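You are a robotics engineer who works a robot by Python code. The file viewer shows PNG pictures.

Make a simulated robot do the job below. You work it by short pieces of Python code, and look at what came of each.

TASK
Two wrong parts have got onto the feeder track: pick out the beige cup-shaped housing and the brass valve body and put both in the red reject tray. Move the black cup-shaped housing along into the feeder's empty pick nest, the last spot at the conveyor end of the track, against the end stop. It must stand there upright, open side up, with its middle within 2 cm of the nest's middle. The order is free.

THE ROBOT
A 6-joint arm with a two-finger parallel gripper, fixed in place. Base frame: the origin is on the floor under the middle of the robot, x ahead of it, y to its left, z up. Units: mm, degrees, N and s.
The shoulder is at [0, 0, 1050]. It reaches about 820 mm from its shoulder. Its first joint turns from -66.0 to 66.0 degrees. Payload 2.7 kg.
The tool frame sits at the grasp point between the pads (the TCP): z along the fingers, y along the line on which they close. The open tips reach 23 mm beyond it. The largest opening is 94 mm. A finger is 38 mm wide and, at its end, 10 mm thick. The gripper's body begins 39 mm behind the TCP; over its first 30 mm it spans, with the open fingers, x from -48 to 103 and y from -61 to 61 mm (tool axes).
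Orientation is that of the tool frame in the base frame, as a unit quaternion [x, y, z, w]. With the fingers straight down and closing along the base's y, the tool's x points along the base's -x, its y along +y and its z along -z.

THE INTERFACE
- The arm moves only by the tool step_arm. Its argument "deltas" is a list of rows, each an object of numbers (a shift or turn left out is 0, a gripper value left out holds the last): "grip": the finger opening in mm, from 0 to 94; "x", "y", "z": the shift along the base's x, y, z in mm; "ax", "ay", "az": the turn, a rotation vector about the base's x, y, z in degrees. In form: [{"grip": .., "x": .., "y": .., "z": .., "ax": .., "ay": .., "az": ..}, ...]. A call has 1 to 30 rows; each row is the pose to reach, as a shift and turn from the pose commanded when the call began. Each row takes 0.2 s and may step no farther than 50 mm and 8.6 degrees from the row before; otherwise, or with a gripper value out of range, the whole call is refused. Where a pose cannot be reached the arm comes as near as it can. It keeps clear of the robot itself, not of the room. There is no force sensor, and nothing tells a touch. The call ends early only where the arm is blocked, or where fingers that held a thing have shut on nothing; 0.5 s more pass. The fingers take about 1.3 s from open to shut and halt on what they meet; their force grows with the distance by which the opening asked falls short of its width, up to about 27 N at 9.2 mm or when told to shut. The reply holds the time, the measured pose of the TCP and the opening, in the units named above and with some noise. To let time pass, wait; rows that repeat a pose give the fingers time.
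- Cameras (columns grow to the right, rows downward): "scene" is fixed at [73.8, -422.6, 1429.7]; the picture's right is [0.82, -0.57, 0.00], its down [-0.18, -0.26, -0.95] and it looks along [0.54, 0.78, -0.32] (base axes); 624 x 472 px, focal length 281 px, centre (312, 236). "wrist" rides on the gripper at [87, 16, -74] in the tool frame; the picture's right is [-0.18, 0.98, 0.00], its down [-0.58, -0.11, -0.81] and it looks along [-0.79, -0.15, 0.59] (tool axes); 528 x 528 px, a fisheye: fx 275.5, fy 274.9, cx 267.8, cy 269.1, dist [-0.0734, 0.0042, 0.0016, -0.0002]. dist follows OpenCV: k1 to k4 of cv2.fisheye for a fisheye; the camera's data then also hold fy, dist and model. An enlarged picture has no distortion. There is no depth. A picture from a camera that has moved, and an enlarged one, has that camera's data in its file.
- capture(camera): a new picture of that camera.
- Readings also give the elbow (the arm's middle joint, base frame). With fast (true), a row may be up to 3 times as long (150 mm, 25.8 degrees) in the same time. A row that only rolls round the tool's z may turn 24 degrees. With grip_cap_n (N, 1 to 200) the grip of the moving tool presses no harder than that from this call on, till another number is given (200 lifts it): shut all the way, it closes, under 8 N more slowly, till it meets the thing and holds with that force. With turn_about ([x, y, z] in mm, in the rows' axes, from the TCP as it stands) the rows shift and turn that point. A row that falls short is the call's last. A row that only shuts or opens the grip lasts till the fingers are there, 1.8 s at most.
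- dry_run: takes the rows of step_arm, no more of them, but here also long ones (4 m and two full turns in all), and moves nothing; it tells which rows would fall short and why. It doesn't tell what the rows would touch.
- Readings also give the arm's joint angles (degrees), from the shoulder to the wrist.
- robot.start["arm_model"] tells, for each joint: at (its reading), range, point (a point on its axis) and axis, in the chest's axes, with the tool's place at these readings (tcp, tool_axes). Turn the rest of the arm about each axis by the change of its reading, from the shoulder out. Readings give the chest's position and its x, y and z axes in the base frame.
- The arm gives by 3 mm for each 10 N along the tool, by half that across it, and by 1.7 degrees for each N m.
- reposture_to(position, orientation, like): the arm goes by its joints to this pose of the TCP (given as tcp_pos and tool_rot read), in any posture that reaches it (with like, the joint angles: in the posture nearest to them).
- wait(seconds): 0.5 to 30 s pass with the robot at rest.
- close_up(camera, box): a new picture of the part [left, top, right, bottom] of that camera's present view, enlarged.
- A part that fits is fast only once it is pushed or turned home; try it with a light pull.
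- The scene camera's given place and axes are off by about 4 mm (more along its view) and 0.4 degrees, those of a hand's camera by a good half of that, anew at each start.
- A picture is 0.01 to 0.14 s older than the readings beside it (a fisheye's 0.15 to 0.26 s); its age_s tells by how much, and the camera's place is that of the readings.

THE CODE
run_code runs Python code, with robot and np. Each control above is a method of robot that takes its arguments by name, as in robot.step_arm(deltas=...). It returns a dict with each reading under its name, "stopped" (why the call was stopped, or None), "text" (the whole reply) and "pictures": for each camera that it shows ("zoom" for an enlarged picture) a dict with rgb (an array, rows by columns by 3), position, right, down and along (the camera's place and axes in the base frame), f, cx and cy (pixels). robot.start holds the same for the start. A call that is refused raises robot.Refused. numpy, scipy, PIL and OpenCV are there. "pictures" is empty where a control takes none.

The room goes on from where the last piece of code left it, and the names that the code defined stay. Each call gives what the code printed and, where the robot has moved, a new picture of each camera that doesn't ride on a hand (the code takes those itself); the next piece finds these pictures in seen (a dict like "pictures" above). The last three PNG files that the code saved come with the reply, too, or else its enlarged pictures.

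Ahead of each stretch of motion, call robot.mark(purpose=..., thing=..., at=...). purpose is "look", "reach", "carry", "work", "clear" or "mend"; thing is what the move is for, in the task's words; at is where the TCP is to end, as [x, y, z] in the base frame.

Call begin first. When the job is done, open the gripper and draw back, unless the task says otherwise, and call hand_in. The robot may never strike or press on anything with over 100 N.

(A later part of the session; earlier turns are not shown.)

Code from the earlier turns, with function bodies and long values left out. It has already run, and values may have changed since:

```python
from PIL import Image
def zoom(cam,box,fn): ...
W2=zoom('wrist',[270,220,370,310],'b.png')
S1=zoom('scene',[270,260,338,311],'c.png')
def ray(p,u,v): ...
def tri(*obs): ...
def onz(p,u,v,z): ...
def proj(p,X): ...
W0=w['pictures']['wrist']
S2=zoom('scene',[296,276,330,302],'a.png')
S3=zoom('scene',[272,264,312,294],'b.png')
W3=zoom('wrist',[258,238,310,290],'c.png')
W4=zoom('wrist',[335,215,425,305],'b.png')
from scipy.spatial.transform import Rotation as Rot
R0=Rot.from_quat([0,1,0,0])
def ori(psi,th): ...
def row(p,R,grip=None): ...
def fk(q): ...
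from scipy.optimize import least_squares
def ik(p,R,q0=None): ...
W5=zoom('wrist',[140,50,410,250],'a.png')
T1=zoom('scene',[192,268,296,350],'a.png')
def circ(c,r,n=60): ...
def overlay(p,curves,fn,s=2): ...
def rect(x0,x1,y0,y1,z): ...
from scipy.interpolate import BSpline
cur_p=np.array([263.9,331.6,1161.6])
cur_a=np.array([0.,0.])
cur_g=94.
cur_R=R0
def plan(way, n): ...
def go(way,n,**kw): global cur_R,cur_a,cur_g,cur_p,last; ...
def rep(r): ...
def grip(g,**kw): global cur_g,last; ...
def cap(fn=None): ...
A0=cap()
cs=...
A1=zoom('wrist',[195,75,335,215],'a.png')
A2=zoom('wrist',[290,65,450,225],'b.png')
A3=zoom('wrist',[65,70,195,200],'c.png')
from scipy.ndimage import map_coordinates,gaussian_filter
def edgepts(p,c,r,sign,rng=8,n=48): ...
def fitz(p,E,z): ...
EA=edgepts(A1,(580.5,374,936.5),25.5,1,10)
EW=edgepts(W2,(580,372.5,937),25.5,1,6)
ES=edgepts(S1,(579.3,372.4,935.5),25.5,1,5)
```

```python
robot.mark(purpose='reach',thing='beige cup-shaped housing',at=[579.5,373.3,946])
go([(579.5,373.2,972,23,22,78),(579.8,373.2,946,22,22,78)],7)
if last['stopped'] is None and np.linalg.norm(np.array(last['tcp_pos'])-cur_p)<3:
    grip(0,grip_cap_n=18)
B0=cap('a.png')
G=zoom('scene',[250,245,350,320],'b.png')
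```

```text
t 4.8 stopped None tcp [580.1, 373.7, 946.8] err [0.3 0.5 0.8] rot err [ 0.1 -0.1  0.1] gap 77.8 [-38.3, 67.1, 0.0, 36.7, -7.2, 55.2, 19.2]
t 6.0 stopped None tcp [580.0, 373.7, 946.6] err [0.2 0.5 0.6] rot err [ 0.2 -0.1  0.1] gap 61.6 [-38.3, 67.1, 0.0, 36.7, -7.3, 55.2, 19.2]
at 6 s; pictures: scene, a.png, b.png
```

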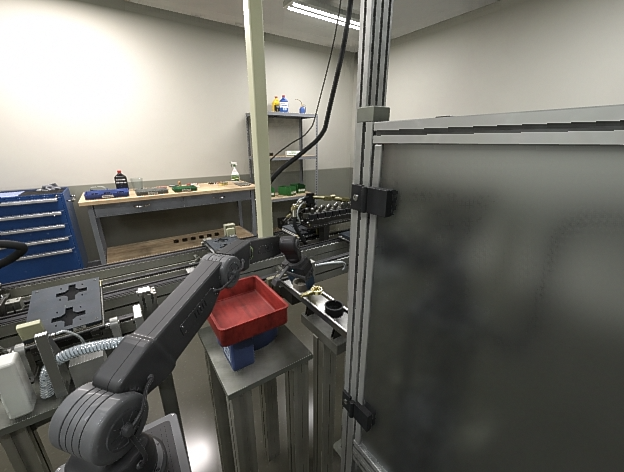

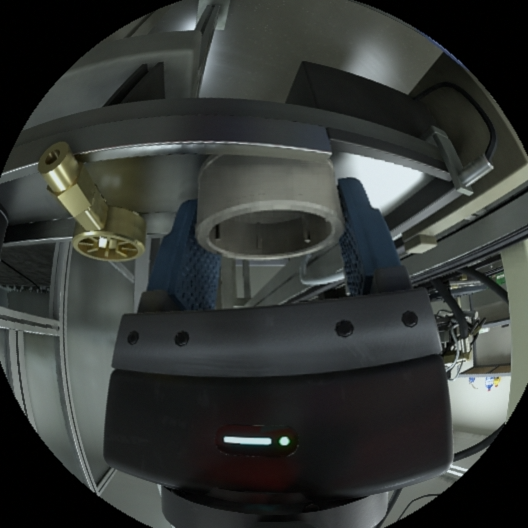

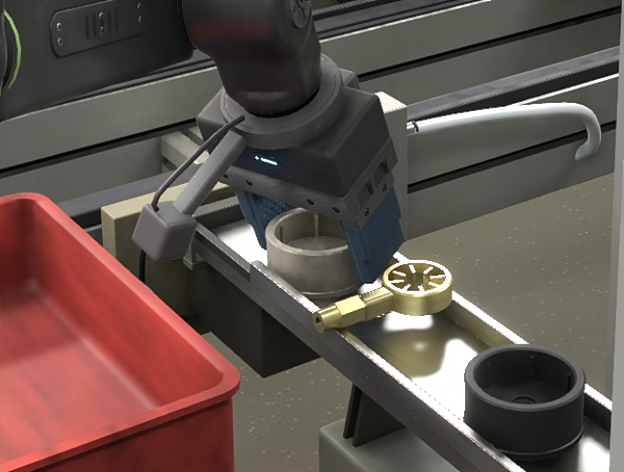

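```python
def onpl(p,u,v,ax,val):
    o,d=ray(p,u,v);return (o+d*(val-o[ax])/d[ax]).round(1)
for yy in (209,213,216):
    print(yy,'rim outer top',onpl(T1,375,297.5,1,yy),'bottom',onpl(T1,225,450,1,yy),onpl(T1,540,324,1,yy))
print('floor corner',tri((T1,376,129),(W5,374,391)))
B1=zoom('wrist',[320,105,480,265],'a.png')
T2=zoom('scene',[196,290,260,348],'b.png')
T3=zoom('scene',[240,285,300,335],'c.png')
for p in (B1,T2,T3):
    print({k:(v if k!='rgb' else v.shape) for k,v in p.items()})
```

```text
209 rim outer top [322.6 209.  965.7] bottom [244.7 209.  914.6] [410.8 209.  914.3]
213 rim outer top [324.2 213.  962.8] bottom [245.8 213.  911.3] [412.9 213.  911. ]
216 rim outer top [325.4 216.  960.6] bottom [246.6 216.  908.9] [414.5 216.  908.6]
floor corner (array([431.9, 455.7, 910.3]), [3.8, 3.8])
{'position': array([473.7, 347.2, 982.5]), 'right': array([-0.2125,  0.9746,  0.0696]), 'down': array([ 0.2602, -0.0122,  0.9654]), 'along': array([ 0.9419,  0.2232, -0.2509]), 'f': 442.1, 'cx': -85.2, 'cy': 504.8, 'age_s': 0.173, 'rgb': (528, 528, 3)}
{'position': array([  74. , -422.5, 1429.7]), 'right': array([ 0.8207, -0.5713,  0.    ]), 'down': array([-0.1815, -0.2608, -0.9482]), 'along': array([ 0.5417,  0.7782, -0.3177]), 'f': 2289.9, 'cx': 995.6, 'cy': -439.4, 'age_s': 0.095, 'rgb': (472, 624, 3)}
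{'position': array([  74. , -422.5, 1429.7]), 'right': array([ 0.8207, -0.5713,  0.    ]), 'down': array([-0.1815, -0.2608, -0.9482]), 'along': array([ 0.5417,  0.7782, -0.3177]), 'f': 2656.3, 'cx': 708.5, 'cy': -462.6, 'age_s': 0.095, 'rgb': (472, 624, 3)}
at 6 s; pictures: a.png, b.png, c.png
```

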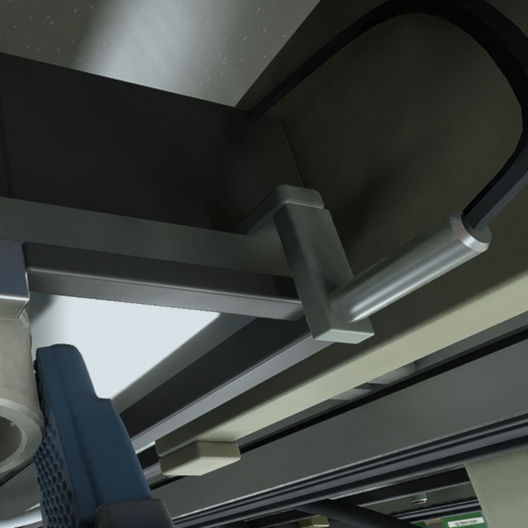

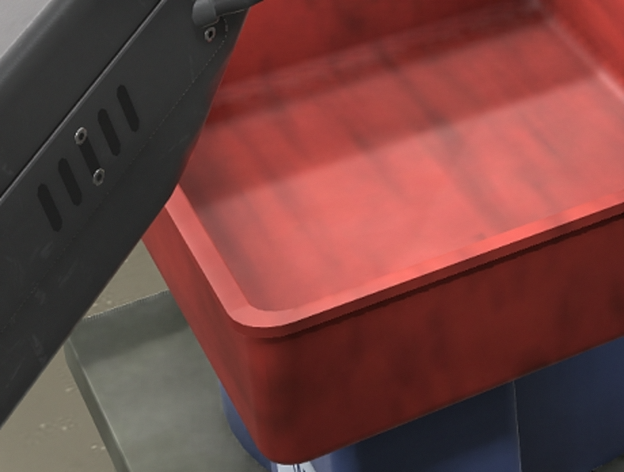

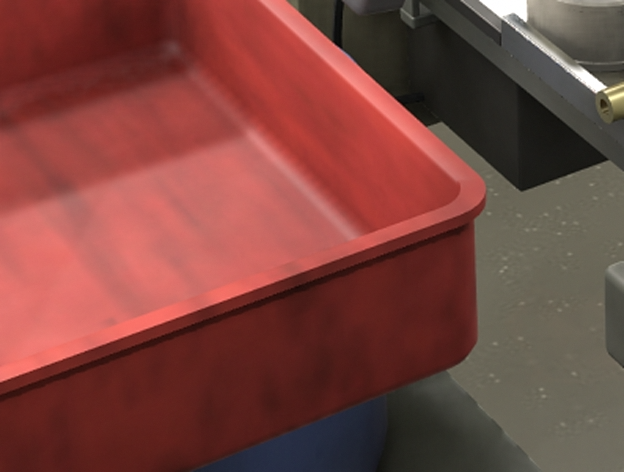

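```python
way=[(579,373,1052,22,22,0),(368,383,1060,35,22,0),(368,383,951,35,22,0)]
print(plan(way,18).round(0)[:,:3].tolist())
robot.mark(purpose='carry',thing='beige cup-shaped housing',at=[368,383,951])
go(way,18)
C0=cap('a.png')
G=zoom('scene',[210,255,300,323],'b.png')
C1=zoom('wrist',[170,110,370,280],'c.png')
```

```text
[[580.0, 373.0, 949.0], [579.0, 373.0, 956.0], [578.0, 373.0, 969.0], [575.0, 373.0, 986.0], [567.0, 374.0, 1006.0], [553.0, 374.0, 1026.0], [531.0, 375.0, 1043.0], [504.0, 377.0, 1052.0], [474.0, 378.0, 1056.0], [444.0, 379.0, 1055.0], [416.0, 381.0, 1047.0], [394.0, 382.0, 1031.0], [380.0, 382.0, 1011.0], [373.0, 383.0, 991.0], [369.0, 383.0, 974.0], [368.0, 383.0, 961.0], [368.0, 383.0, 954.0], [368.0, 383.0, 951.0]]
t 10.0 stopped None tcp [368.0, 383.7, 952.9] err [0.  0.7 1.9] rot err [ 0.2  0.2 -0.1] gap 61.6 [-53.5, 34.1, 0.0, 98.4, -14.8, 27.3, 30.6]
at 10 s; pictures: scene, a.png, b.png, c.png
```

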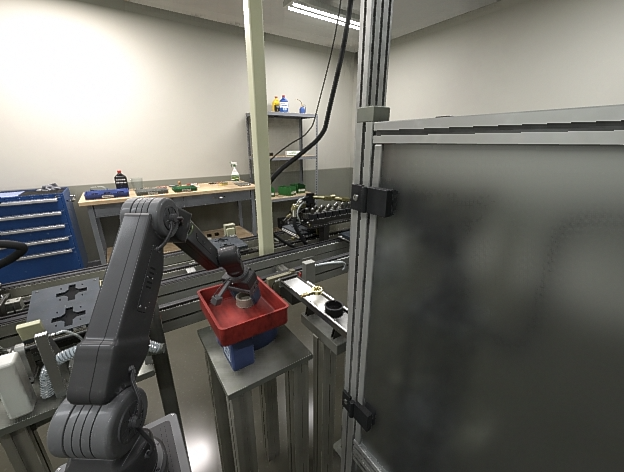

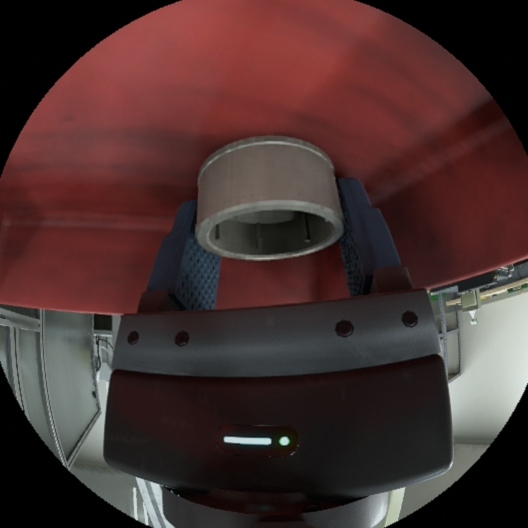

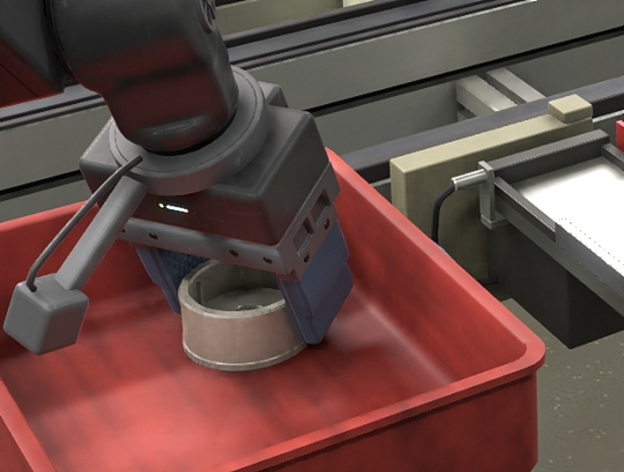

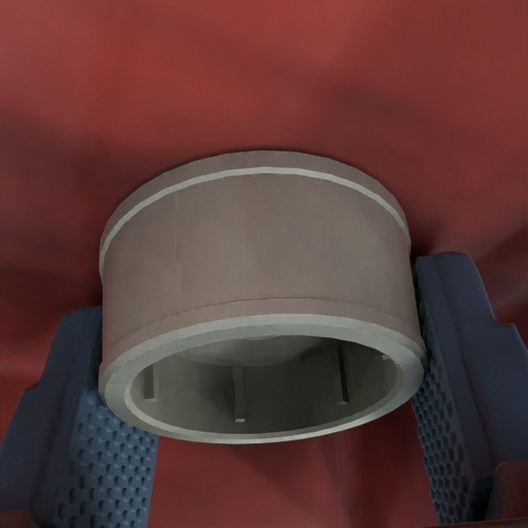

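```python
robot.mark(purpose='clear',thing='beige cup-shaped housing',at=[368,383,951])
grip(78)
way=[(366,382,1035,35,22,78),(470,340,1040,17,18,70),(560,299,1025,2,15,62),(582,297,982,0,15,62)]
print(plan(way,15).round(0).tolist())
robot.mark(purpose='reach',thing='brass valve body',at=[588,297,943])
go(way,15)
D0=cap()
cs=[circ((580.4,180,938.5),31),circ((580.4,180,909.5),31),circ((597,297.2,936.5),20),rect(546,614,394,460.5,909.5)]
overlay(D0,cs,'a.png')
G=zoom('scene',[210,240,350,345],'b.png')
D1=zoom('wrist',[360,140,500,260],'c.png')
print({k:(v if k!='rgb' else v.shape) for k,v in D1.items()})
```

```text
t 10.9 stopped None tcp [366.5, 383.9, 950.4] err [-1.5  0.9 -0.6] rot err [-0.   0.3 -0. ] gap 78.4 [-53.5, 34.4, 0.0, 98.4, -14.8, 27.1, 30.6]
[[368.0, 383.0, 955.0, 35.0, 22.0, 78.0], [368.0, 383.0, 965.0, 35.0, 22.0, 78.0], [369.0, 382.0, 982.0, 35.0, 22.0, 78.0], [374.0, 379.0, 1003.0, 34.0, 22.0, 77.0], [388.0, 373.0, 1025.0, 31.0, 21.0, 76.0], [412.0, 363.0, 1037.0, 27.0, 20.0, 74.0], [441.0, 352.0, 1038.0, 22.0, 19.0, 72.0], [471.0, 339.0, 1037.0, 17.0, 18.0, 70.0], [499.0, 327.0, 1035.0, 12.0, 17.0, 67.0], [526.0, 315.0, 1030.0, 8.0, 16.0, 65.0], [548.0, 306.0, 1020.0, 4.0, 16.0, 63.0], [565.0, 300.0, 1007.0, 2.0, 15.0, 62.0], [575.0, 298.0, 994.0, 1.0, 15.0, 62.0], [580.0, 297.0, 985.0, 0.0, 15.0, 62.0], [582.0, 297.0, 982.0, 0.0, 15.0, 62.0]]
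t 14.4 stopped None tcp [582.1, 297.6, 982.3] err [0.1 0.6 0.3] rot err [ 0.  -0.1  0. ] gap 62.4 [-33.5, 60.3, 0.0, 42.5, -9.1, 64.8, 36.4]
{'position': array([ 479.3,  313.8, 1031.4]), 'right': array([0.1774, 0.983 , 0.0472]), 'down': array([ 0.3516, -0.1081,  0.9299]), 'along': array([ 0.9192, -0.1483, -0.3648]), 'f': 463.6, 'cx': -162.9, 'cy': 464.4, 'age_s': 0.178, 'rgb': (528, 528, 3)}
at 14 s; pictures: scene, a.png, b.png, c.png
```

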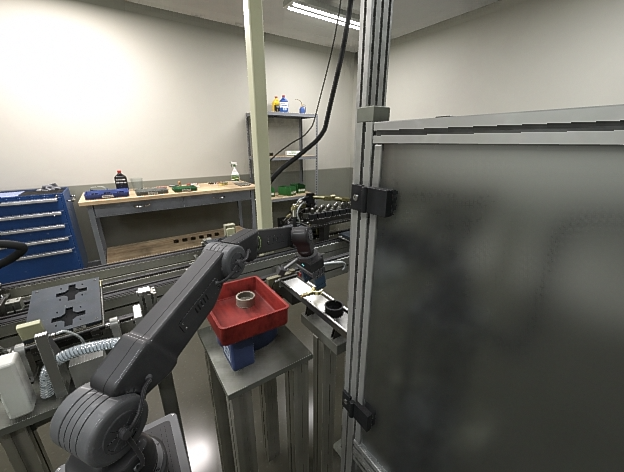

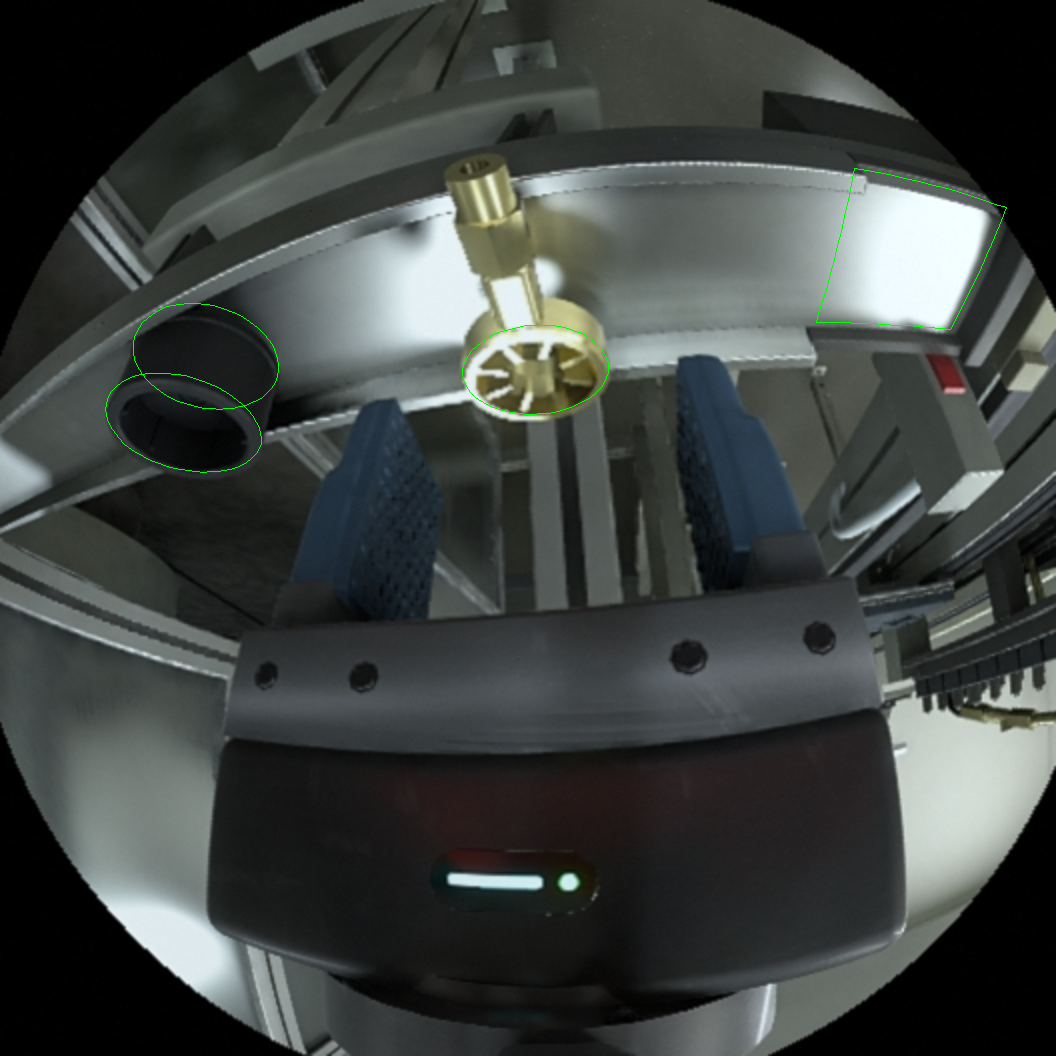

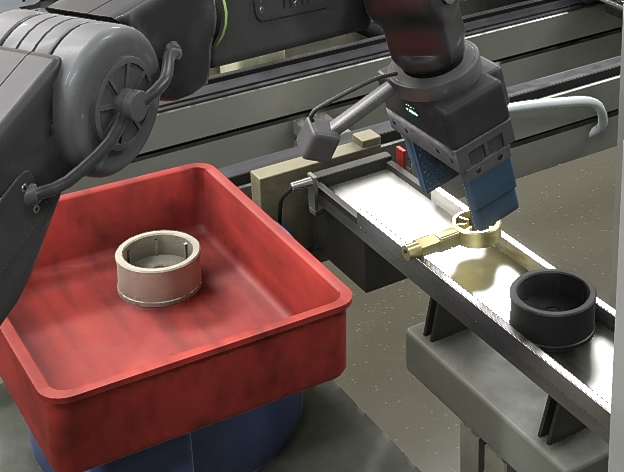

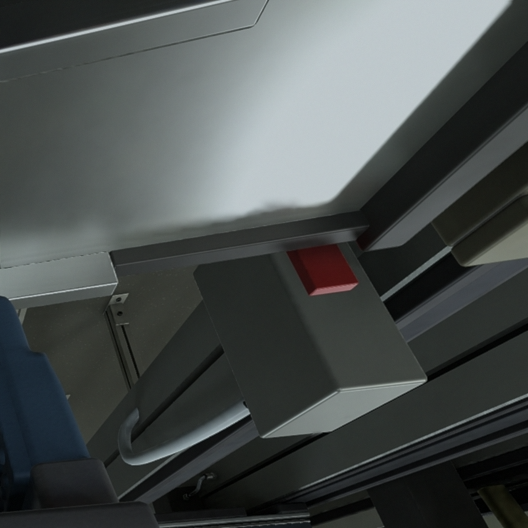

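```python
D2=zoom('wrist',[195,70,340,215],'a.png')
D3=zoom('wrist',[48,145,148,245],'b.png')
S5=zoom('scene',[272,264,312,294],'c.png')
for p in (D2,D3,S5):
    print({k:v for k,v in p.items() if k in('f','cx','cy')})
print('far rail end floor',onz(D1,109,251,909.5),'far floor corner',onz(D1,358,209,909.5),'stop floor',onz(D1,527,37,909.5))
x=onz(D1,109,251,909.5)[0]
print('far rail top',onpl(D1,115,282,0,x),'nest rail top',onpl(D1,366,224,0,x))
y=onz(D1,358,209,909.5)[1]
print('stop top',onpl(D1,368,250,1,y),onpl(D1,527,102,1,y))
```

```text
{'f': 674.4, 'cx': 265.0, 'cy': 662.6}
{'f': 638.9, 'cx': 830.6, 'cy': 529.2}
{'f': 4389.6, 'cx': 624.0, 'cy': -434.8}
far rail end floor [616.5 389.9 909.5] far floor corner [616.1 464.1 909.5] stop floor [570.2 463.5 909.5]
far rail top [616.5 388.6 922.8] nest rail top [616.5 464.1 915.5]
stop top [619.7 464.1 923. ] [576.9 464.1 921.7]
at 14 s; pictures: a.png, b.png, c.png
```

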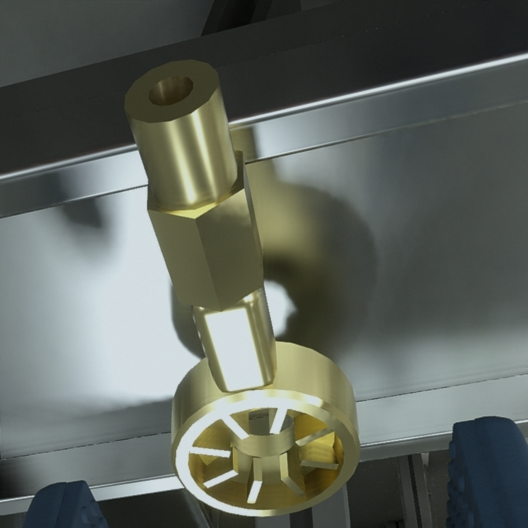

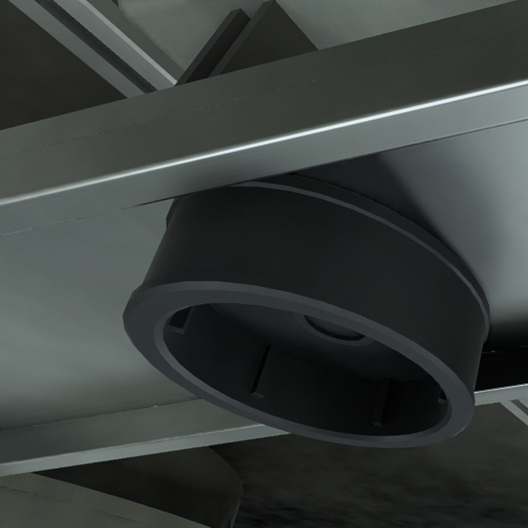

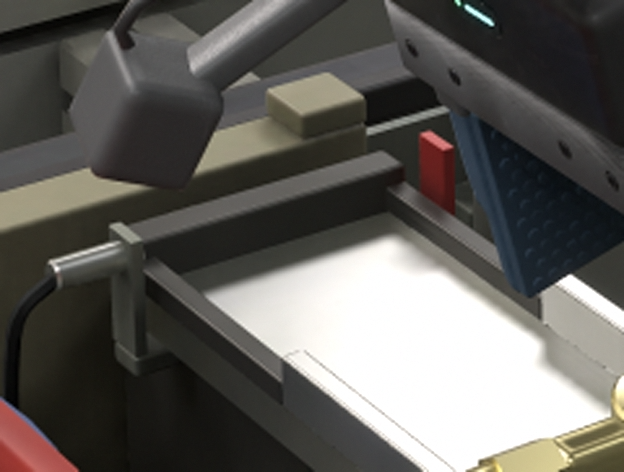

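```python
print(tri((D2,265,456),(W3,255,331),(A3,441,494)),tri((D2,171,89),(W3,213,152),(A3,375,322)))
robot.mark(purpose='reach',thing='brass valve body',at=[597,297,951])
go([(594,296.8,968,0,15,62),(597,296.8,950.7,0,15,62)],6)
if last['stopped'] is None and np.linalg.norm(np.array(last['tcp_pos'])-cur_p)<3:
    grip(0,grip_cap_n=25)
E0=cap('a.png')
G=zoom('scene',[280,255,350,308],'b.png')
E1=zoom('wrist',[170,90,370,280],'c.png')
```

```text
(array([599.4, 296.7, 934.8]), [0.4, 0.5, 0.2]) (array([531.2, 296.8, 929.1]), [0.5, 0.2, 0.7])
t 15.9 stopped None tcp [596.4, 296.7, 949.6] err [-0.6 -0.1 -1.1] rot err [0.  0.1 0. ] gap 62.4 [-32.6, 66.7, 0.0, 35.8, -8.8, 65.0, 35.5]
t 16.9 stopped None tcp [596.5, 296.8, 949.7] err [-0.5  0.  -1. ] rot err [ 0.  -0.1  0. ] gap 39.5 [-32.6, 66.7, 0.0, 35.8, -8.9, 65.0, 35.5]
at 17 s; pictures: scene, a.png, b.png, c.png
```

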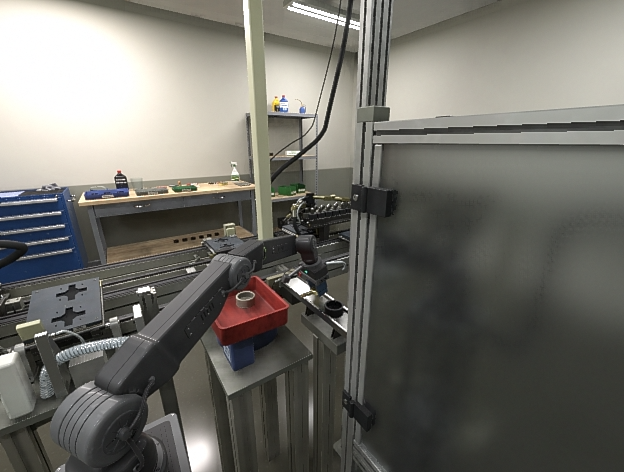

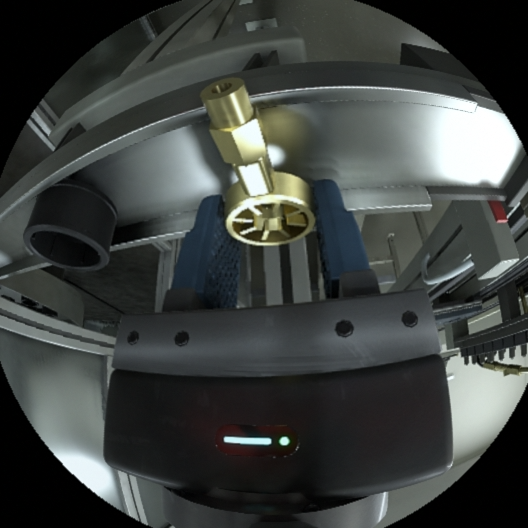

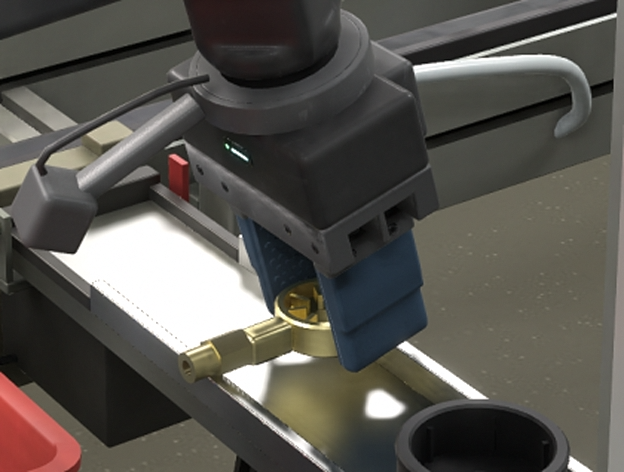

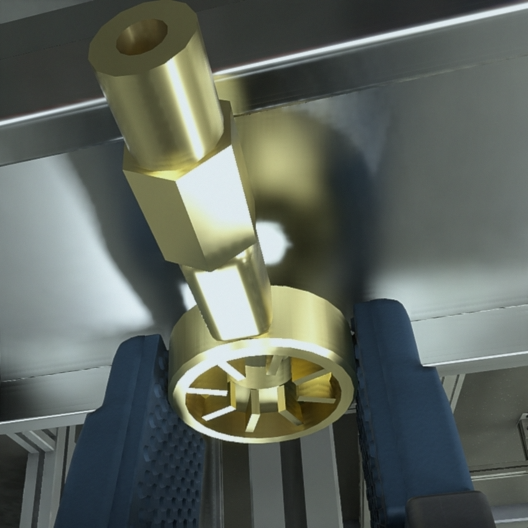

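```python
way=[(596,297,1050,0,15,0),(378,290,1055,12,15,0),(378,290,943.5,12,15,0)]
robot.mark(purpose='carry',thing='brass valve body',at=[378,290,943.5])
go(way,18)
F0=cap('a.png')
G=zoom('scene',[210,260,300,328],'b.png')
F1=zoom('wrist',[170,90,370,280],'c.png')
```

```text
t 18.8 stopped stopped in row 8: the held thing left the tool; the commanded pose is now the measured one tcp [523.1, 296.9, 1047.6] err [145.1   6.9 104.1] rot err [ 0.  -0.4 -8.2] gap 0.1 [-36.5, 43.4, 0.0, 61.8, -9.4, 62.1, 36.2]
at 19 s; pictures: scene, a.png, b.png, c.png
```

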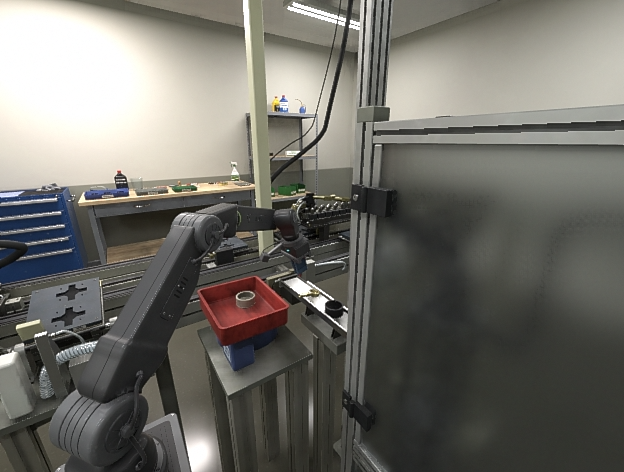

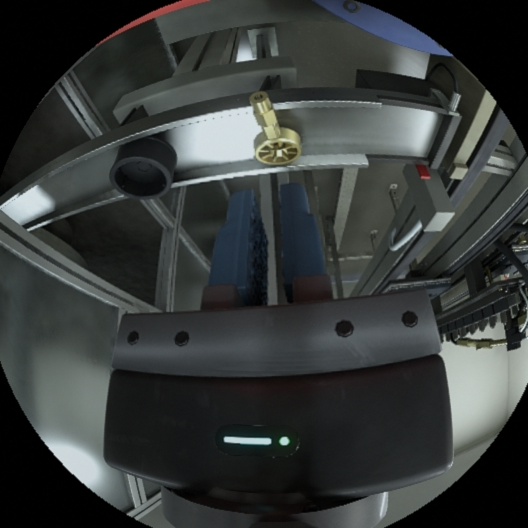

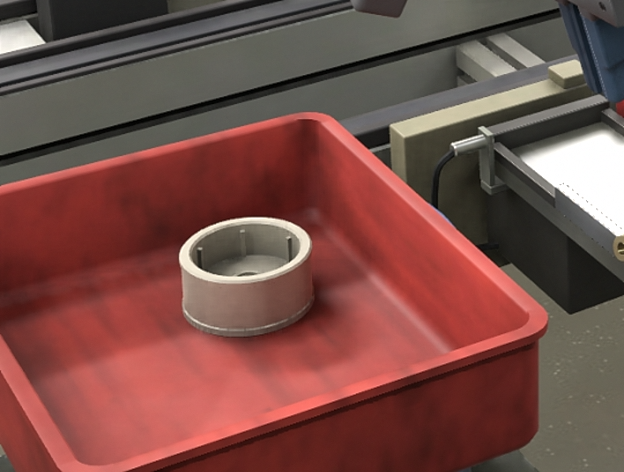

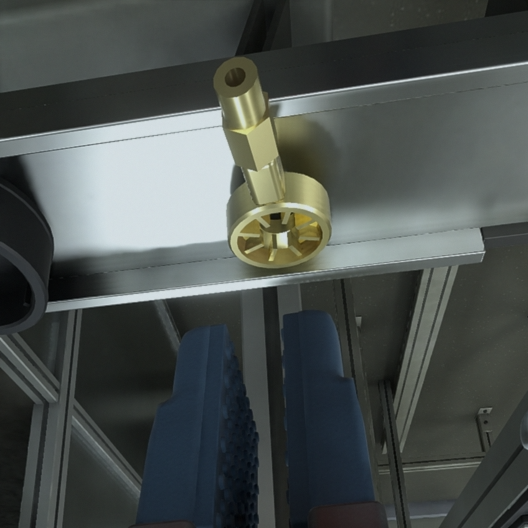

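```python
print(last['text'])
rr=robot.capture(camera='wrist');print(rr['text']);F0=rr['pictures']['wrist']
F2=zoom('wrist',[230,82,320,172],'a.png')
S6=zoom('scene',[296,278,330,304],'b.png')
F3=zoom('wrist',[195,170,345,320],'c.png')
for p in (F1,F2,S6,F3):
    print({k:(v if k!='rgb' else v.shape) for k,v in p.items()})
```

```text
time_s: 18.8
tcp_pos: [523.1, 296.9, 1047.6]
tool_rot: [-0.033, 0.99, 0.004, 0.134]
finger_gap: 0.1
joint angles: [-36.5, 43.4, 0.0, 61.8, -9.4, 62.1, 36.2]
elbow: [192.9, 146.7, 1262.5]
joints allow a turn about the tool's z of: [130.0, -200.0]
chest position: [0.3, -0.5, 1050.7]
chest axes: [[1.0, 0.0, 0.0], [0.0, 1.0, 0.0], [0.0, 0.0, 1.0]]
stopped in row 8: the held thing left the tool; the commanded pose is now the measured one
taken
{'position': array([ 418.5,  306.8, 1095.7]), 'right': array([0.1136, 0.9924, 0.0473]), 'down': array([ 0.3543, -0.0849,  0.9313]), 'along': array([ 0.9282, -0.089 , -0.3611]), 'f': 549.2, 'cx': 257.0, 'cy': 490.0, 'age_s': 0.173, 'rgb': (528, 528, 3)}
{'position': array([ 418.5,  306.8, 1095.7]), 'right': array([0.1136, 0.9924, 0.0473]), 'down': array([ 0.3543, -0.0849,  0.9313]), 'along': array([ 0.9282, -0.089 , -0.3611]), 'f': 1062.0, 'cx': 227.3, 'cy': 923.7, 'age_s': 0.173, 'rgb': (528, 528, 3)}
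{'position': array([  74.1, -422.5, 1429.7]), 'right': array([ 0.8207, -0.5714,  0.    ]), 'down': array([-0.1816, -0.2608, -0.9482]), 'along': array([ 0.5418,  0.7782, -0.3178]), 'f': 4502.1, 'cx': 296.0, 'cy': -644.0, 'age_s': 0.095, 'rgb': (472, 624, 3)}
{'position': array([ 418.5,  306.8, 1095.7]), 'right': array([0.1136, 0.9924, 0.0473]), 'down': array([ 0.3543, -0.0849,  0.9313]), 'along': array([ 0.9282, -0.089 , -0.3611]), 'f': 887.0, 'cx': 255.5, 'cy': 352.8, 'age_s': 0.173, 'rgb': (528, 528, 3)}
at 19 s; pictures: a.png, b.png, c.png
```

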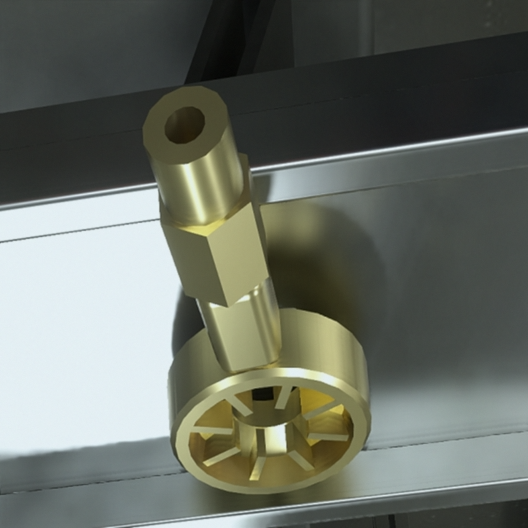

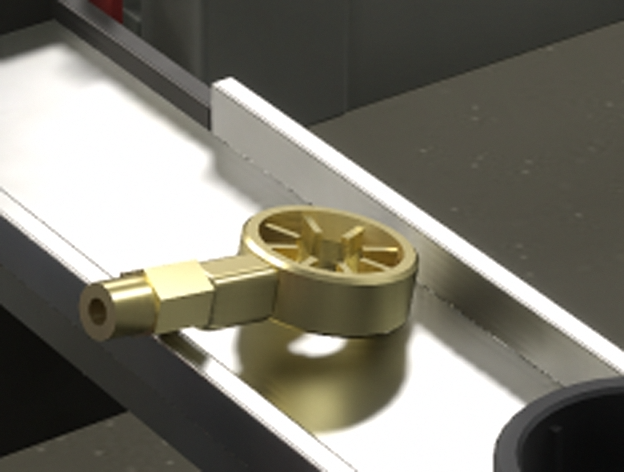

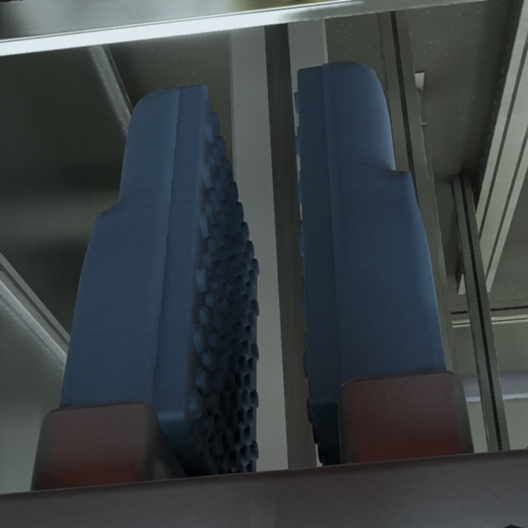

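```python
print('tip',tri((S6,97,312),(F2,184,125)),'old',tri((S2,119,353),(D2,171,89)))
print('ring',tri((S6,330,243),(F2,270,436)),'old',tri((S2,373,236),(D2,265,456)))
print('far rail end top inner',tri((S6,212,84),(F1,485,253)),tri((S6,212,84),(D1,115,282)))
print('far rail end floor',tri((S6,211,134),(F1,479,227)),tri((S6,211,134),(D1,109,251)))
for z in (908,909.5,911):
    print(z,'F1',onz(F1,479,227,z),'D1',onz(D1,109,251,z),'D2 far floor edge',onz(D2,500,379,z),onz(D2,50,452,z),'A1',onz(A1,50,354,z),'E1',onz(E1,500,306,z),'W4',onz(W4,146,263,z),'A2',onz(A2,137,438,z),'D1c',onz(D1,358,209,z))
# finger outline at the failed grasp
def finger(p,R,y):
    P=np.array([[19,y,-20],[19,y,23],[-19,y,23],[-19,y,-20]],float)
    return np.vstack([np.linspace(a,b,10) for a,b in zip(P[:-1],P[1:])])@R.as_matrix().T+p
pg=np.array([596.5,296.8,949.7])
overlay(E1,[finger(pg,ori(0,15),20),finger(pg,ori(0,15),-20),circ((598.5,296.8,935.5),20),circ((598.5,296.8,922.5),20)],'a.png')
```

```text
tip (array([521.9, 296.4, 930.4]), [1.0, 1.0]) old (array([530.7, 297. , 926.9]), [1.9, 1.9])
ring (array([589.3, 304.6, 921.7]), [0.3, 0.3]) old (array([596.9, 296.8, 934.8]), [1.9, 1.9])
far rail end top inner (array([618.1, 394.2, 914.7]), [0.4, 0.4]) (array([615.2, 388.3, 920.5]), [2.6, 2.6])
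far rail end floor (array([617.3, 394. , 901.1]), [0.0, 0.0]) (array([617. , 391. , 905.3]), [2.8, 2.8])
908 F1 [610.1 390.8 908. ] D1 [618.2 390.9 908. ] D2 far floor edge [618.3 353.8 908. ] [617.9 235.  908. ] A1 [615.3 330.7 908. ] E1 [615.  358.2 908. ] W4 [616.4 461.1 908. ] A2 [614.2 464.4 908. ] D1c [617.8 465.9 908. ]
909.5 F1 [608.6 390.2 909.5] D1 [616.5 389.9 909.5] D2 far floor edge [616.7 353.3 909.5] [616.2 236.  909.5] A1 [613.4 330.8 909.5] E1 [613.  357.5 909.5] W4 [614.4 460.6 909.5] A2 [612.3 462.8 909.5] D1c [616.1 464.1 909.5]
911 F1 [607.1 389.5 911. ] D1 [614.8 389.  911. ] D2 far floor edge [615.  352.8 911. ] [614.5 236.9 911. ] A1 [611.5 330.8 911. ] E1 [611.  356.7 911. ] W4 [612.4 460.1 911. ] A2 [610.4 461.2 911. ] D1c [614.4 462.2 911. ]
at 19 s; pictures: a.png
```

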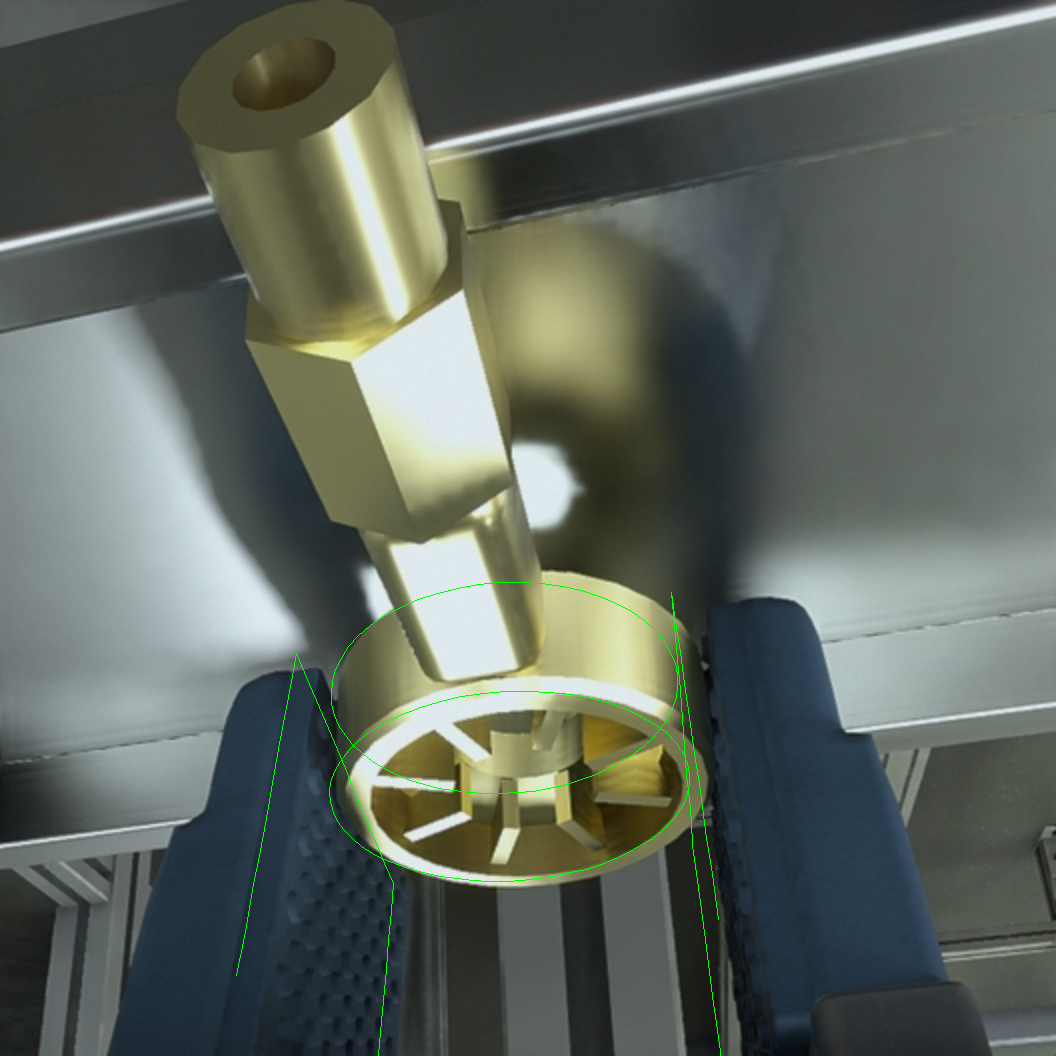

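```python
PT={'tip':[(S2,119,353),(W3,213,152),(A3,375,322),(D2,171,89)],
'ring':[(S2,373,236),(W3,255,331),(A3,441,495),(D2,265,459)],
'frt':[(S6,212,84),(D1,115,282),(F1,485,253)],
'frf':[(S6,211,134),(D1,109,251),(F1,479,227)],
'corner':[(S5,387,211),(W4,146,263),(A2,137,438),(D1,358,209)],
'post':[(S1,329,40),(W4,209,400),(D1,338,389)],
'nrt':[(S5,304,350),(W2,298,165),(A1,401,184),(D1,254,26),(B1,17,318)],
'brk':[(S3,130,243),(W4,146,177),(A2,272,331),(B1,316,340)],
'tip2':[(S6,97,312),(F2,184,125)],
'ring2':[(S6,330,243),(F2,270,438)]}
names=list(PT);X0=np.array([tri(*PT[n])[0] for n in names])
Ct=np.array([W0['right'],W0['down'],W0['along']])@R0.as_matrix()  # cam axes in tool
ct=R0.inv().apply(W0['position']-np.array([263.8,331.9,1162.0]));print(ct)
ct=np.array([87,16,-74.])
def fix(p,a):
    q=dict(p);M=np.array([p['right'],p['down'],p['along']]).T
    b=a[6:12] if p['position'][1]<-400 else a[:6]
    q['position']=p['position']+M@b[:3]
    if abs(p['position'][2]-1095.7)<.2 and abs(p['position'][0]-418.5)<.2: q['position']=q['position']+a[12:15]
    M=M@Rot.from_rotvec(b[3:],degrees=True).as_matrix()
    q['right'],q['down'],q['along']=M.T;return q
def intool(p):
    q=dict(p);q['position']=ct;q['right'],q['down'],q['along']=Ct;return q
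def rres(p,u,v,X):
    o,d=ray(p,u,v);return np.cross(X-o,d)
def res(z):
    a=z[:15];X=z[15:15+3*len(names)].reshape(-1,3);c=z[-5:-1];g=z[-1]
    R=[a[:3]/2,a[3:6]/.25,a[6:9]/4,a[9:12]/.4,a[12:15]/[10,1,4]]
    for n,x in zip(names,X):
        for p,u,v in PT[n]: R.append(rres(fix(p,a),u,v,x)/.5)
    for p,E in((A1,EA),(W2,EW),(S1,ES)):
        q=fix(p,a)
        for u,v in E[::5]:
            o,d=ray(q,u,v);Y=o+d*(c[2]-o[2])/d[2];R.append([(np.linalg.norm(Y[:2]-c[:2])-c[3])/.7])
    q=fix(intool(F3),a)
    R.append(rres(q,207,85,np.array([18.7,-g,22.7]))/.7);R.append(rres(q,299,68,np.array([18.7,g,22.7]))/.7)
    return np.concatenate(R)
s=least_squares(res,np.r_[np.zeros(15),X0.ravel(),579.5,373,938,25.8,6],loss='soft_l1')
CAL=s.x[:15];print(CAL.round(2),np.sqrt((s.fun**2).mean()))
sd=np.sqrt(np.diag(np.linalg.inv(s.jac.T@s.jac)))
for i,n in enumerate(names):print(n,s.x[15+3*i:18+3*i].round(1),sd[15+3*i:18+3*i].round(1))
print(s.x[-5:].round(2))
```

```text
[ 87.1  16.3 -73.8]
[-2.48 -1.4  -0.52 -0.17  0.02 -0.4   3.97 -1.63  3.55  0.03 -0.22 -0.13
  7.37 -0.52 -1.37] 0.567264694997048
tip [528.9 294.7 930.7] [1.  0.6 1.1]
ring [595.2 295.  937.5] [1.2 0.6 1.1]
frt [612.4 385.  923.3] [1.5 1.2 1.3]
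frf [612.2 385.6 909.7] [1.5 1.1 1.4]
corner [611.7 458.3 909.8] [1.3 1.  1.1]
post [674.  485.  942.6] [1.5 1.1 1.1]
nrt [544.  385.1 923.3] [1.  0.7 1.1]
brk [532.5 445.4 930.2] [1.  0.9 1. ]
tip2 [522.3 293.5 935.7] [1.3 1.2 1.4]
ring2 [587.9 301.1 927.4] [1.4 1.1 1.4]
[577.72 370.08 939.1   25.41   6.05]
at 19 s; pictures: none, as the robot has not moved
```

```python
cur_p=np.array([523.1,296.9,1047.6]);cur_R=Rot.from_quat(last['tool_rot']);cur_a=np.array([3.8,15.4]);cur_g=60.
Q=plan([(582,300.5,1010,3,11,60),(584,300.8,960,3,10,60)],9)
rows=[row(q[:3],ori(q[3],q[4]),60) for q in Q]
print(robot.dry_run(deltas=rows+[row((584.3,300.8,938.5),ori(3,10))])['text'])
robot.mark(purpose='mend',thing='brass valve body',at=[584.3,300.8,938.5])
last=robot.step_arm(deltas=rows)
cur_p=Q[-1,:3].copy();cur_a=Q[-1,3:5].copy();cur_R=ori(*cur_a);rep(last)
H1=fix(zoom('wrist',[170,60,370,260],'b.png'),CAL)
Rv=Rot.from_euler('z',6.6,degrees=True)*Rot.from_euler('y',12.8,degrees=True)
pg=np.array(last['tcp_pos']);Rg=Rot.from_quat(last['tool_rot'])
overlay(H1,[finger(pg,Rg,30.5),finger(pg,Rg,-30.5),Rv.apply(circ((0,0,0),20))+[587.9,301.1,927.4],rect(544,612.2,250,385,909.8),rect(544,612.2,250,385,923.3)],'a.png')
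```

```text
every row is in reach
t 21.1 stopped None tcp [584.3, 300.7, 960.7] err [ 0.3 -0.1  0.7] rot err [-0.  0. -0.] gap 59.8 [-32.8, 67.9, 0.0, 30.7, -5.3, 72.7, 31.0]
at 21 s; pictures: scene, b.png, a.png
```

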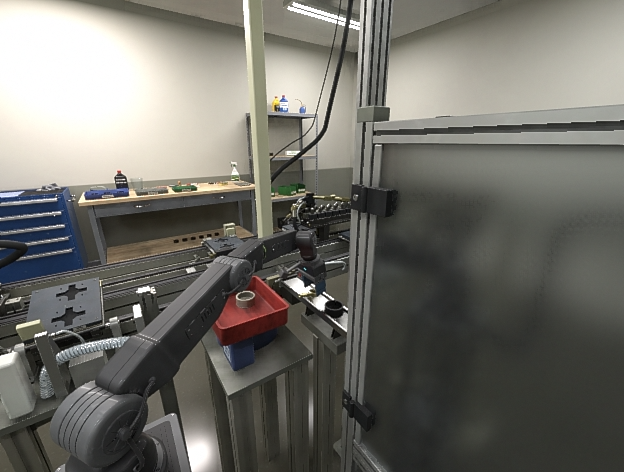

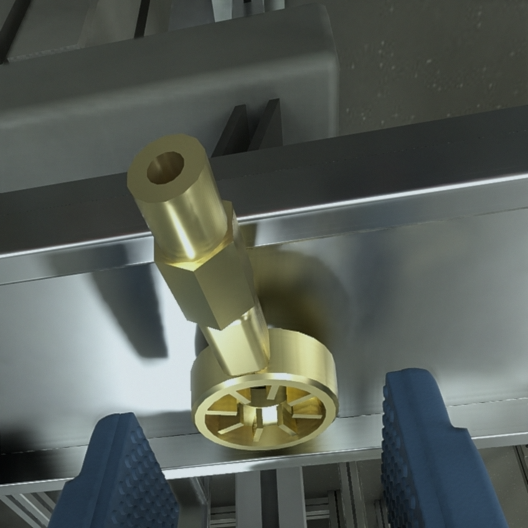

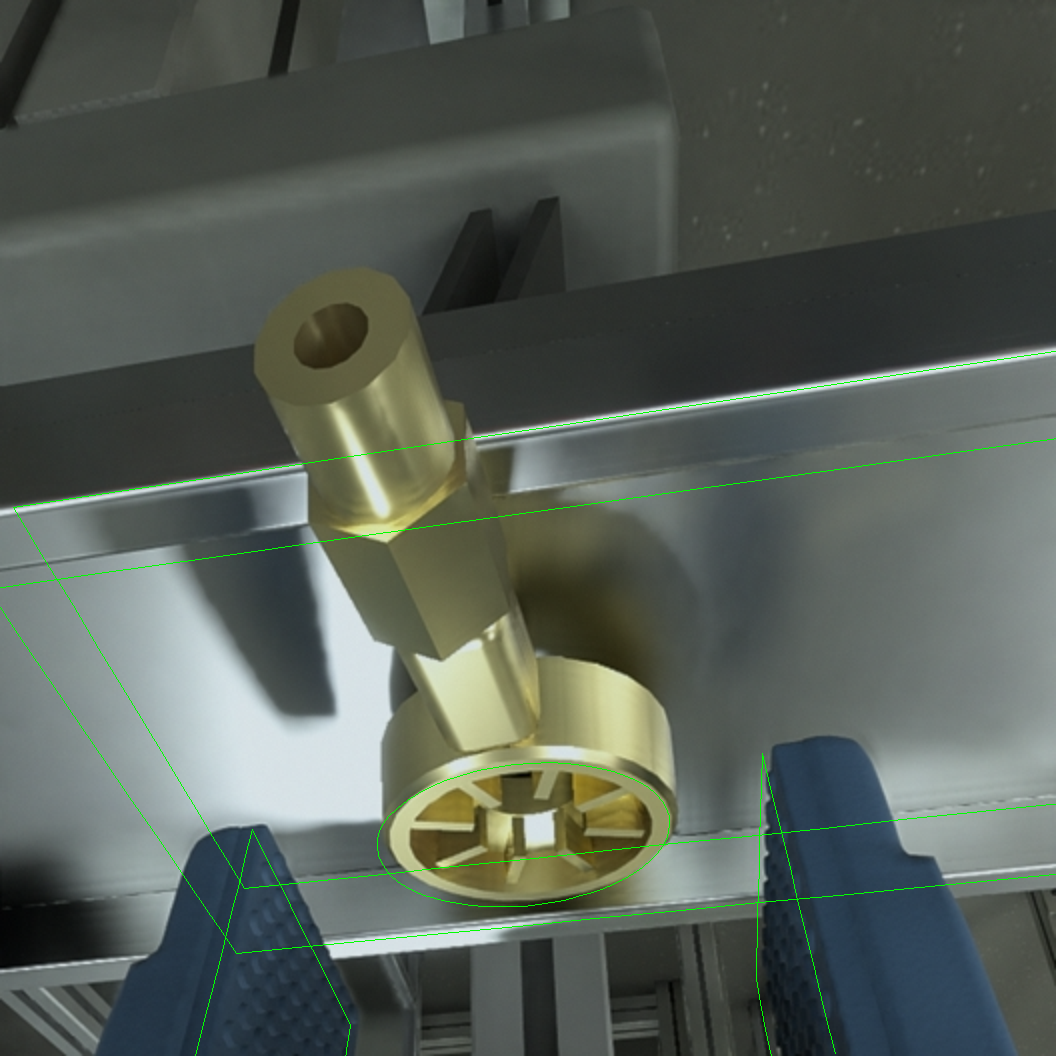

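```python
robot.mark(purpose='mend',thing='brass valve body',at=[584.3,300.8,938.2])
go([(584.3,300.7,938.2,3,10,60)],5)
if last['stopped'] is None and np.linalg.norm(np.array(last['tcp_pos'])-cur_p)<2.2:
    grip(0,grip_cap_n=200)
    I1=fix(zoom('wrist',[170,90,370,290],'a.png'),CAL);pI=np.array(last['tcp_pos'])
    robot.mark(purpose='carry',thing='brass valve body',at=[378,290,945])
    go([(583,300.7,968,3,10,0)],5)
I2=fix(zoom('wrist',[170,90,370,290],'b.png'),CAL)
G=zoom('scene',[280,255,350,308],'c.png')
```

```text
t 22.3 stopped None tcp [584.0, 301.1, 944.6] err [-0.3  0.4  6.4] rot err [-0.3 -0.6  0.1] gap 59.6 [-32.9, 67.7, 0.0, 33.8, -5.8, 69.5, 31.5]
at 22 s; pictures: scene, b.png, c.png
```

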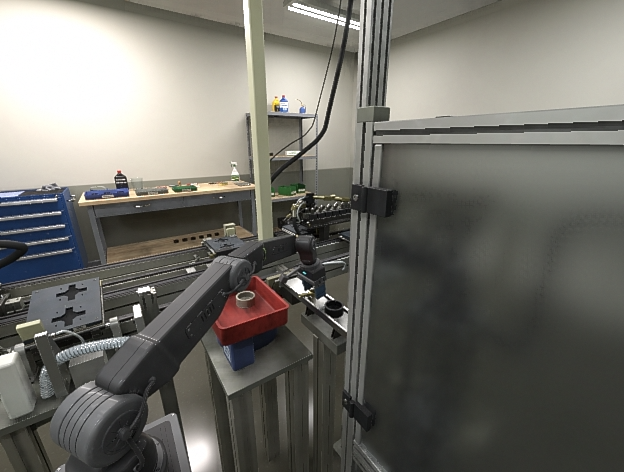

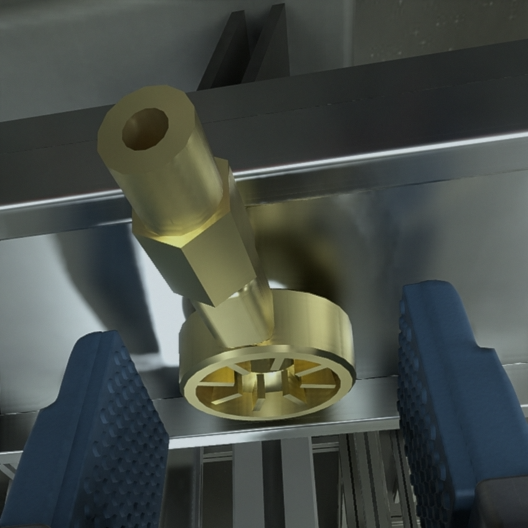

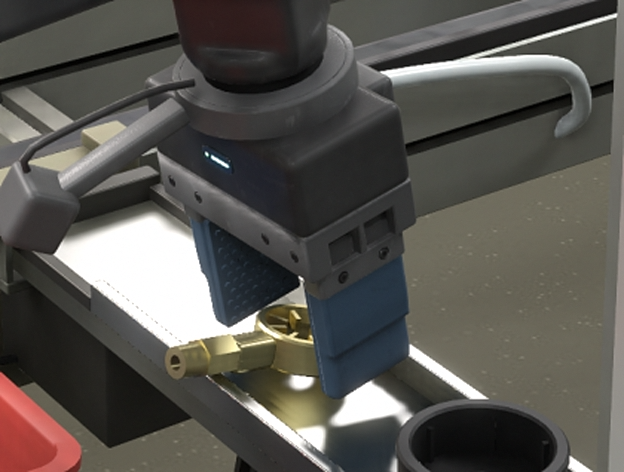

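```python
S7=fix(zoom('scene',[300,280,334,306],'a.png'),CAL)
pg=np.array(last['tcp_pos']);Rg=Rot.from_quat(last['tool_rot'])
cs=[finger(pg,Rg,30),finger(pg,Rg,-40),rect(544,612.2,250,385,909.8),rect(544,612.2,250,385,923.3)]
overlay(S7,cs,'b.png')
J1=fix(zoom('wrist',[175,190,255,270],'c.png'),CAL)
overlay(J1,[finger(pg,Rg,-30)]+cs[2:],'c.png')
```

```text
at 22 s; pictures: a.png, b.png, c.png
```

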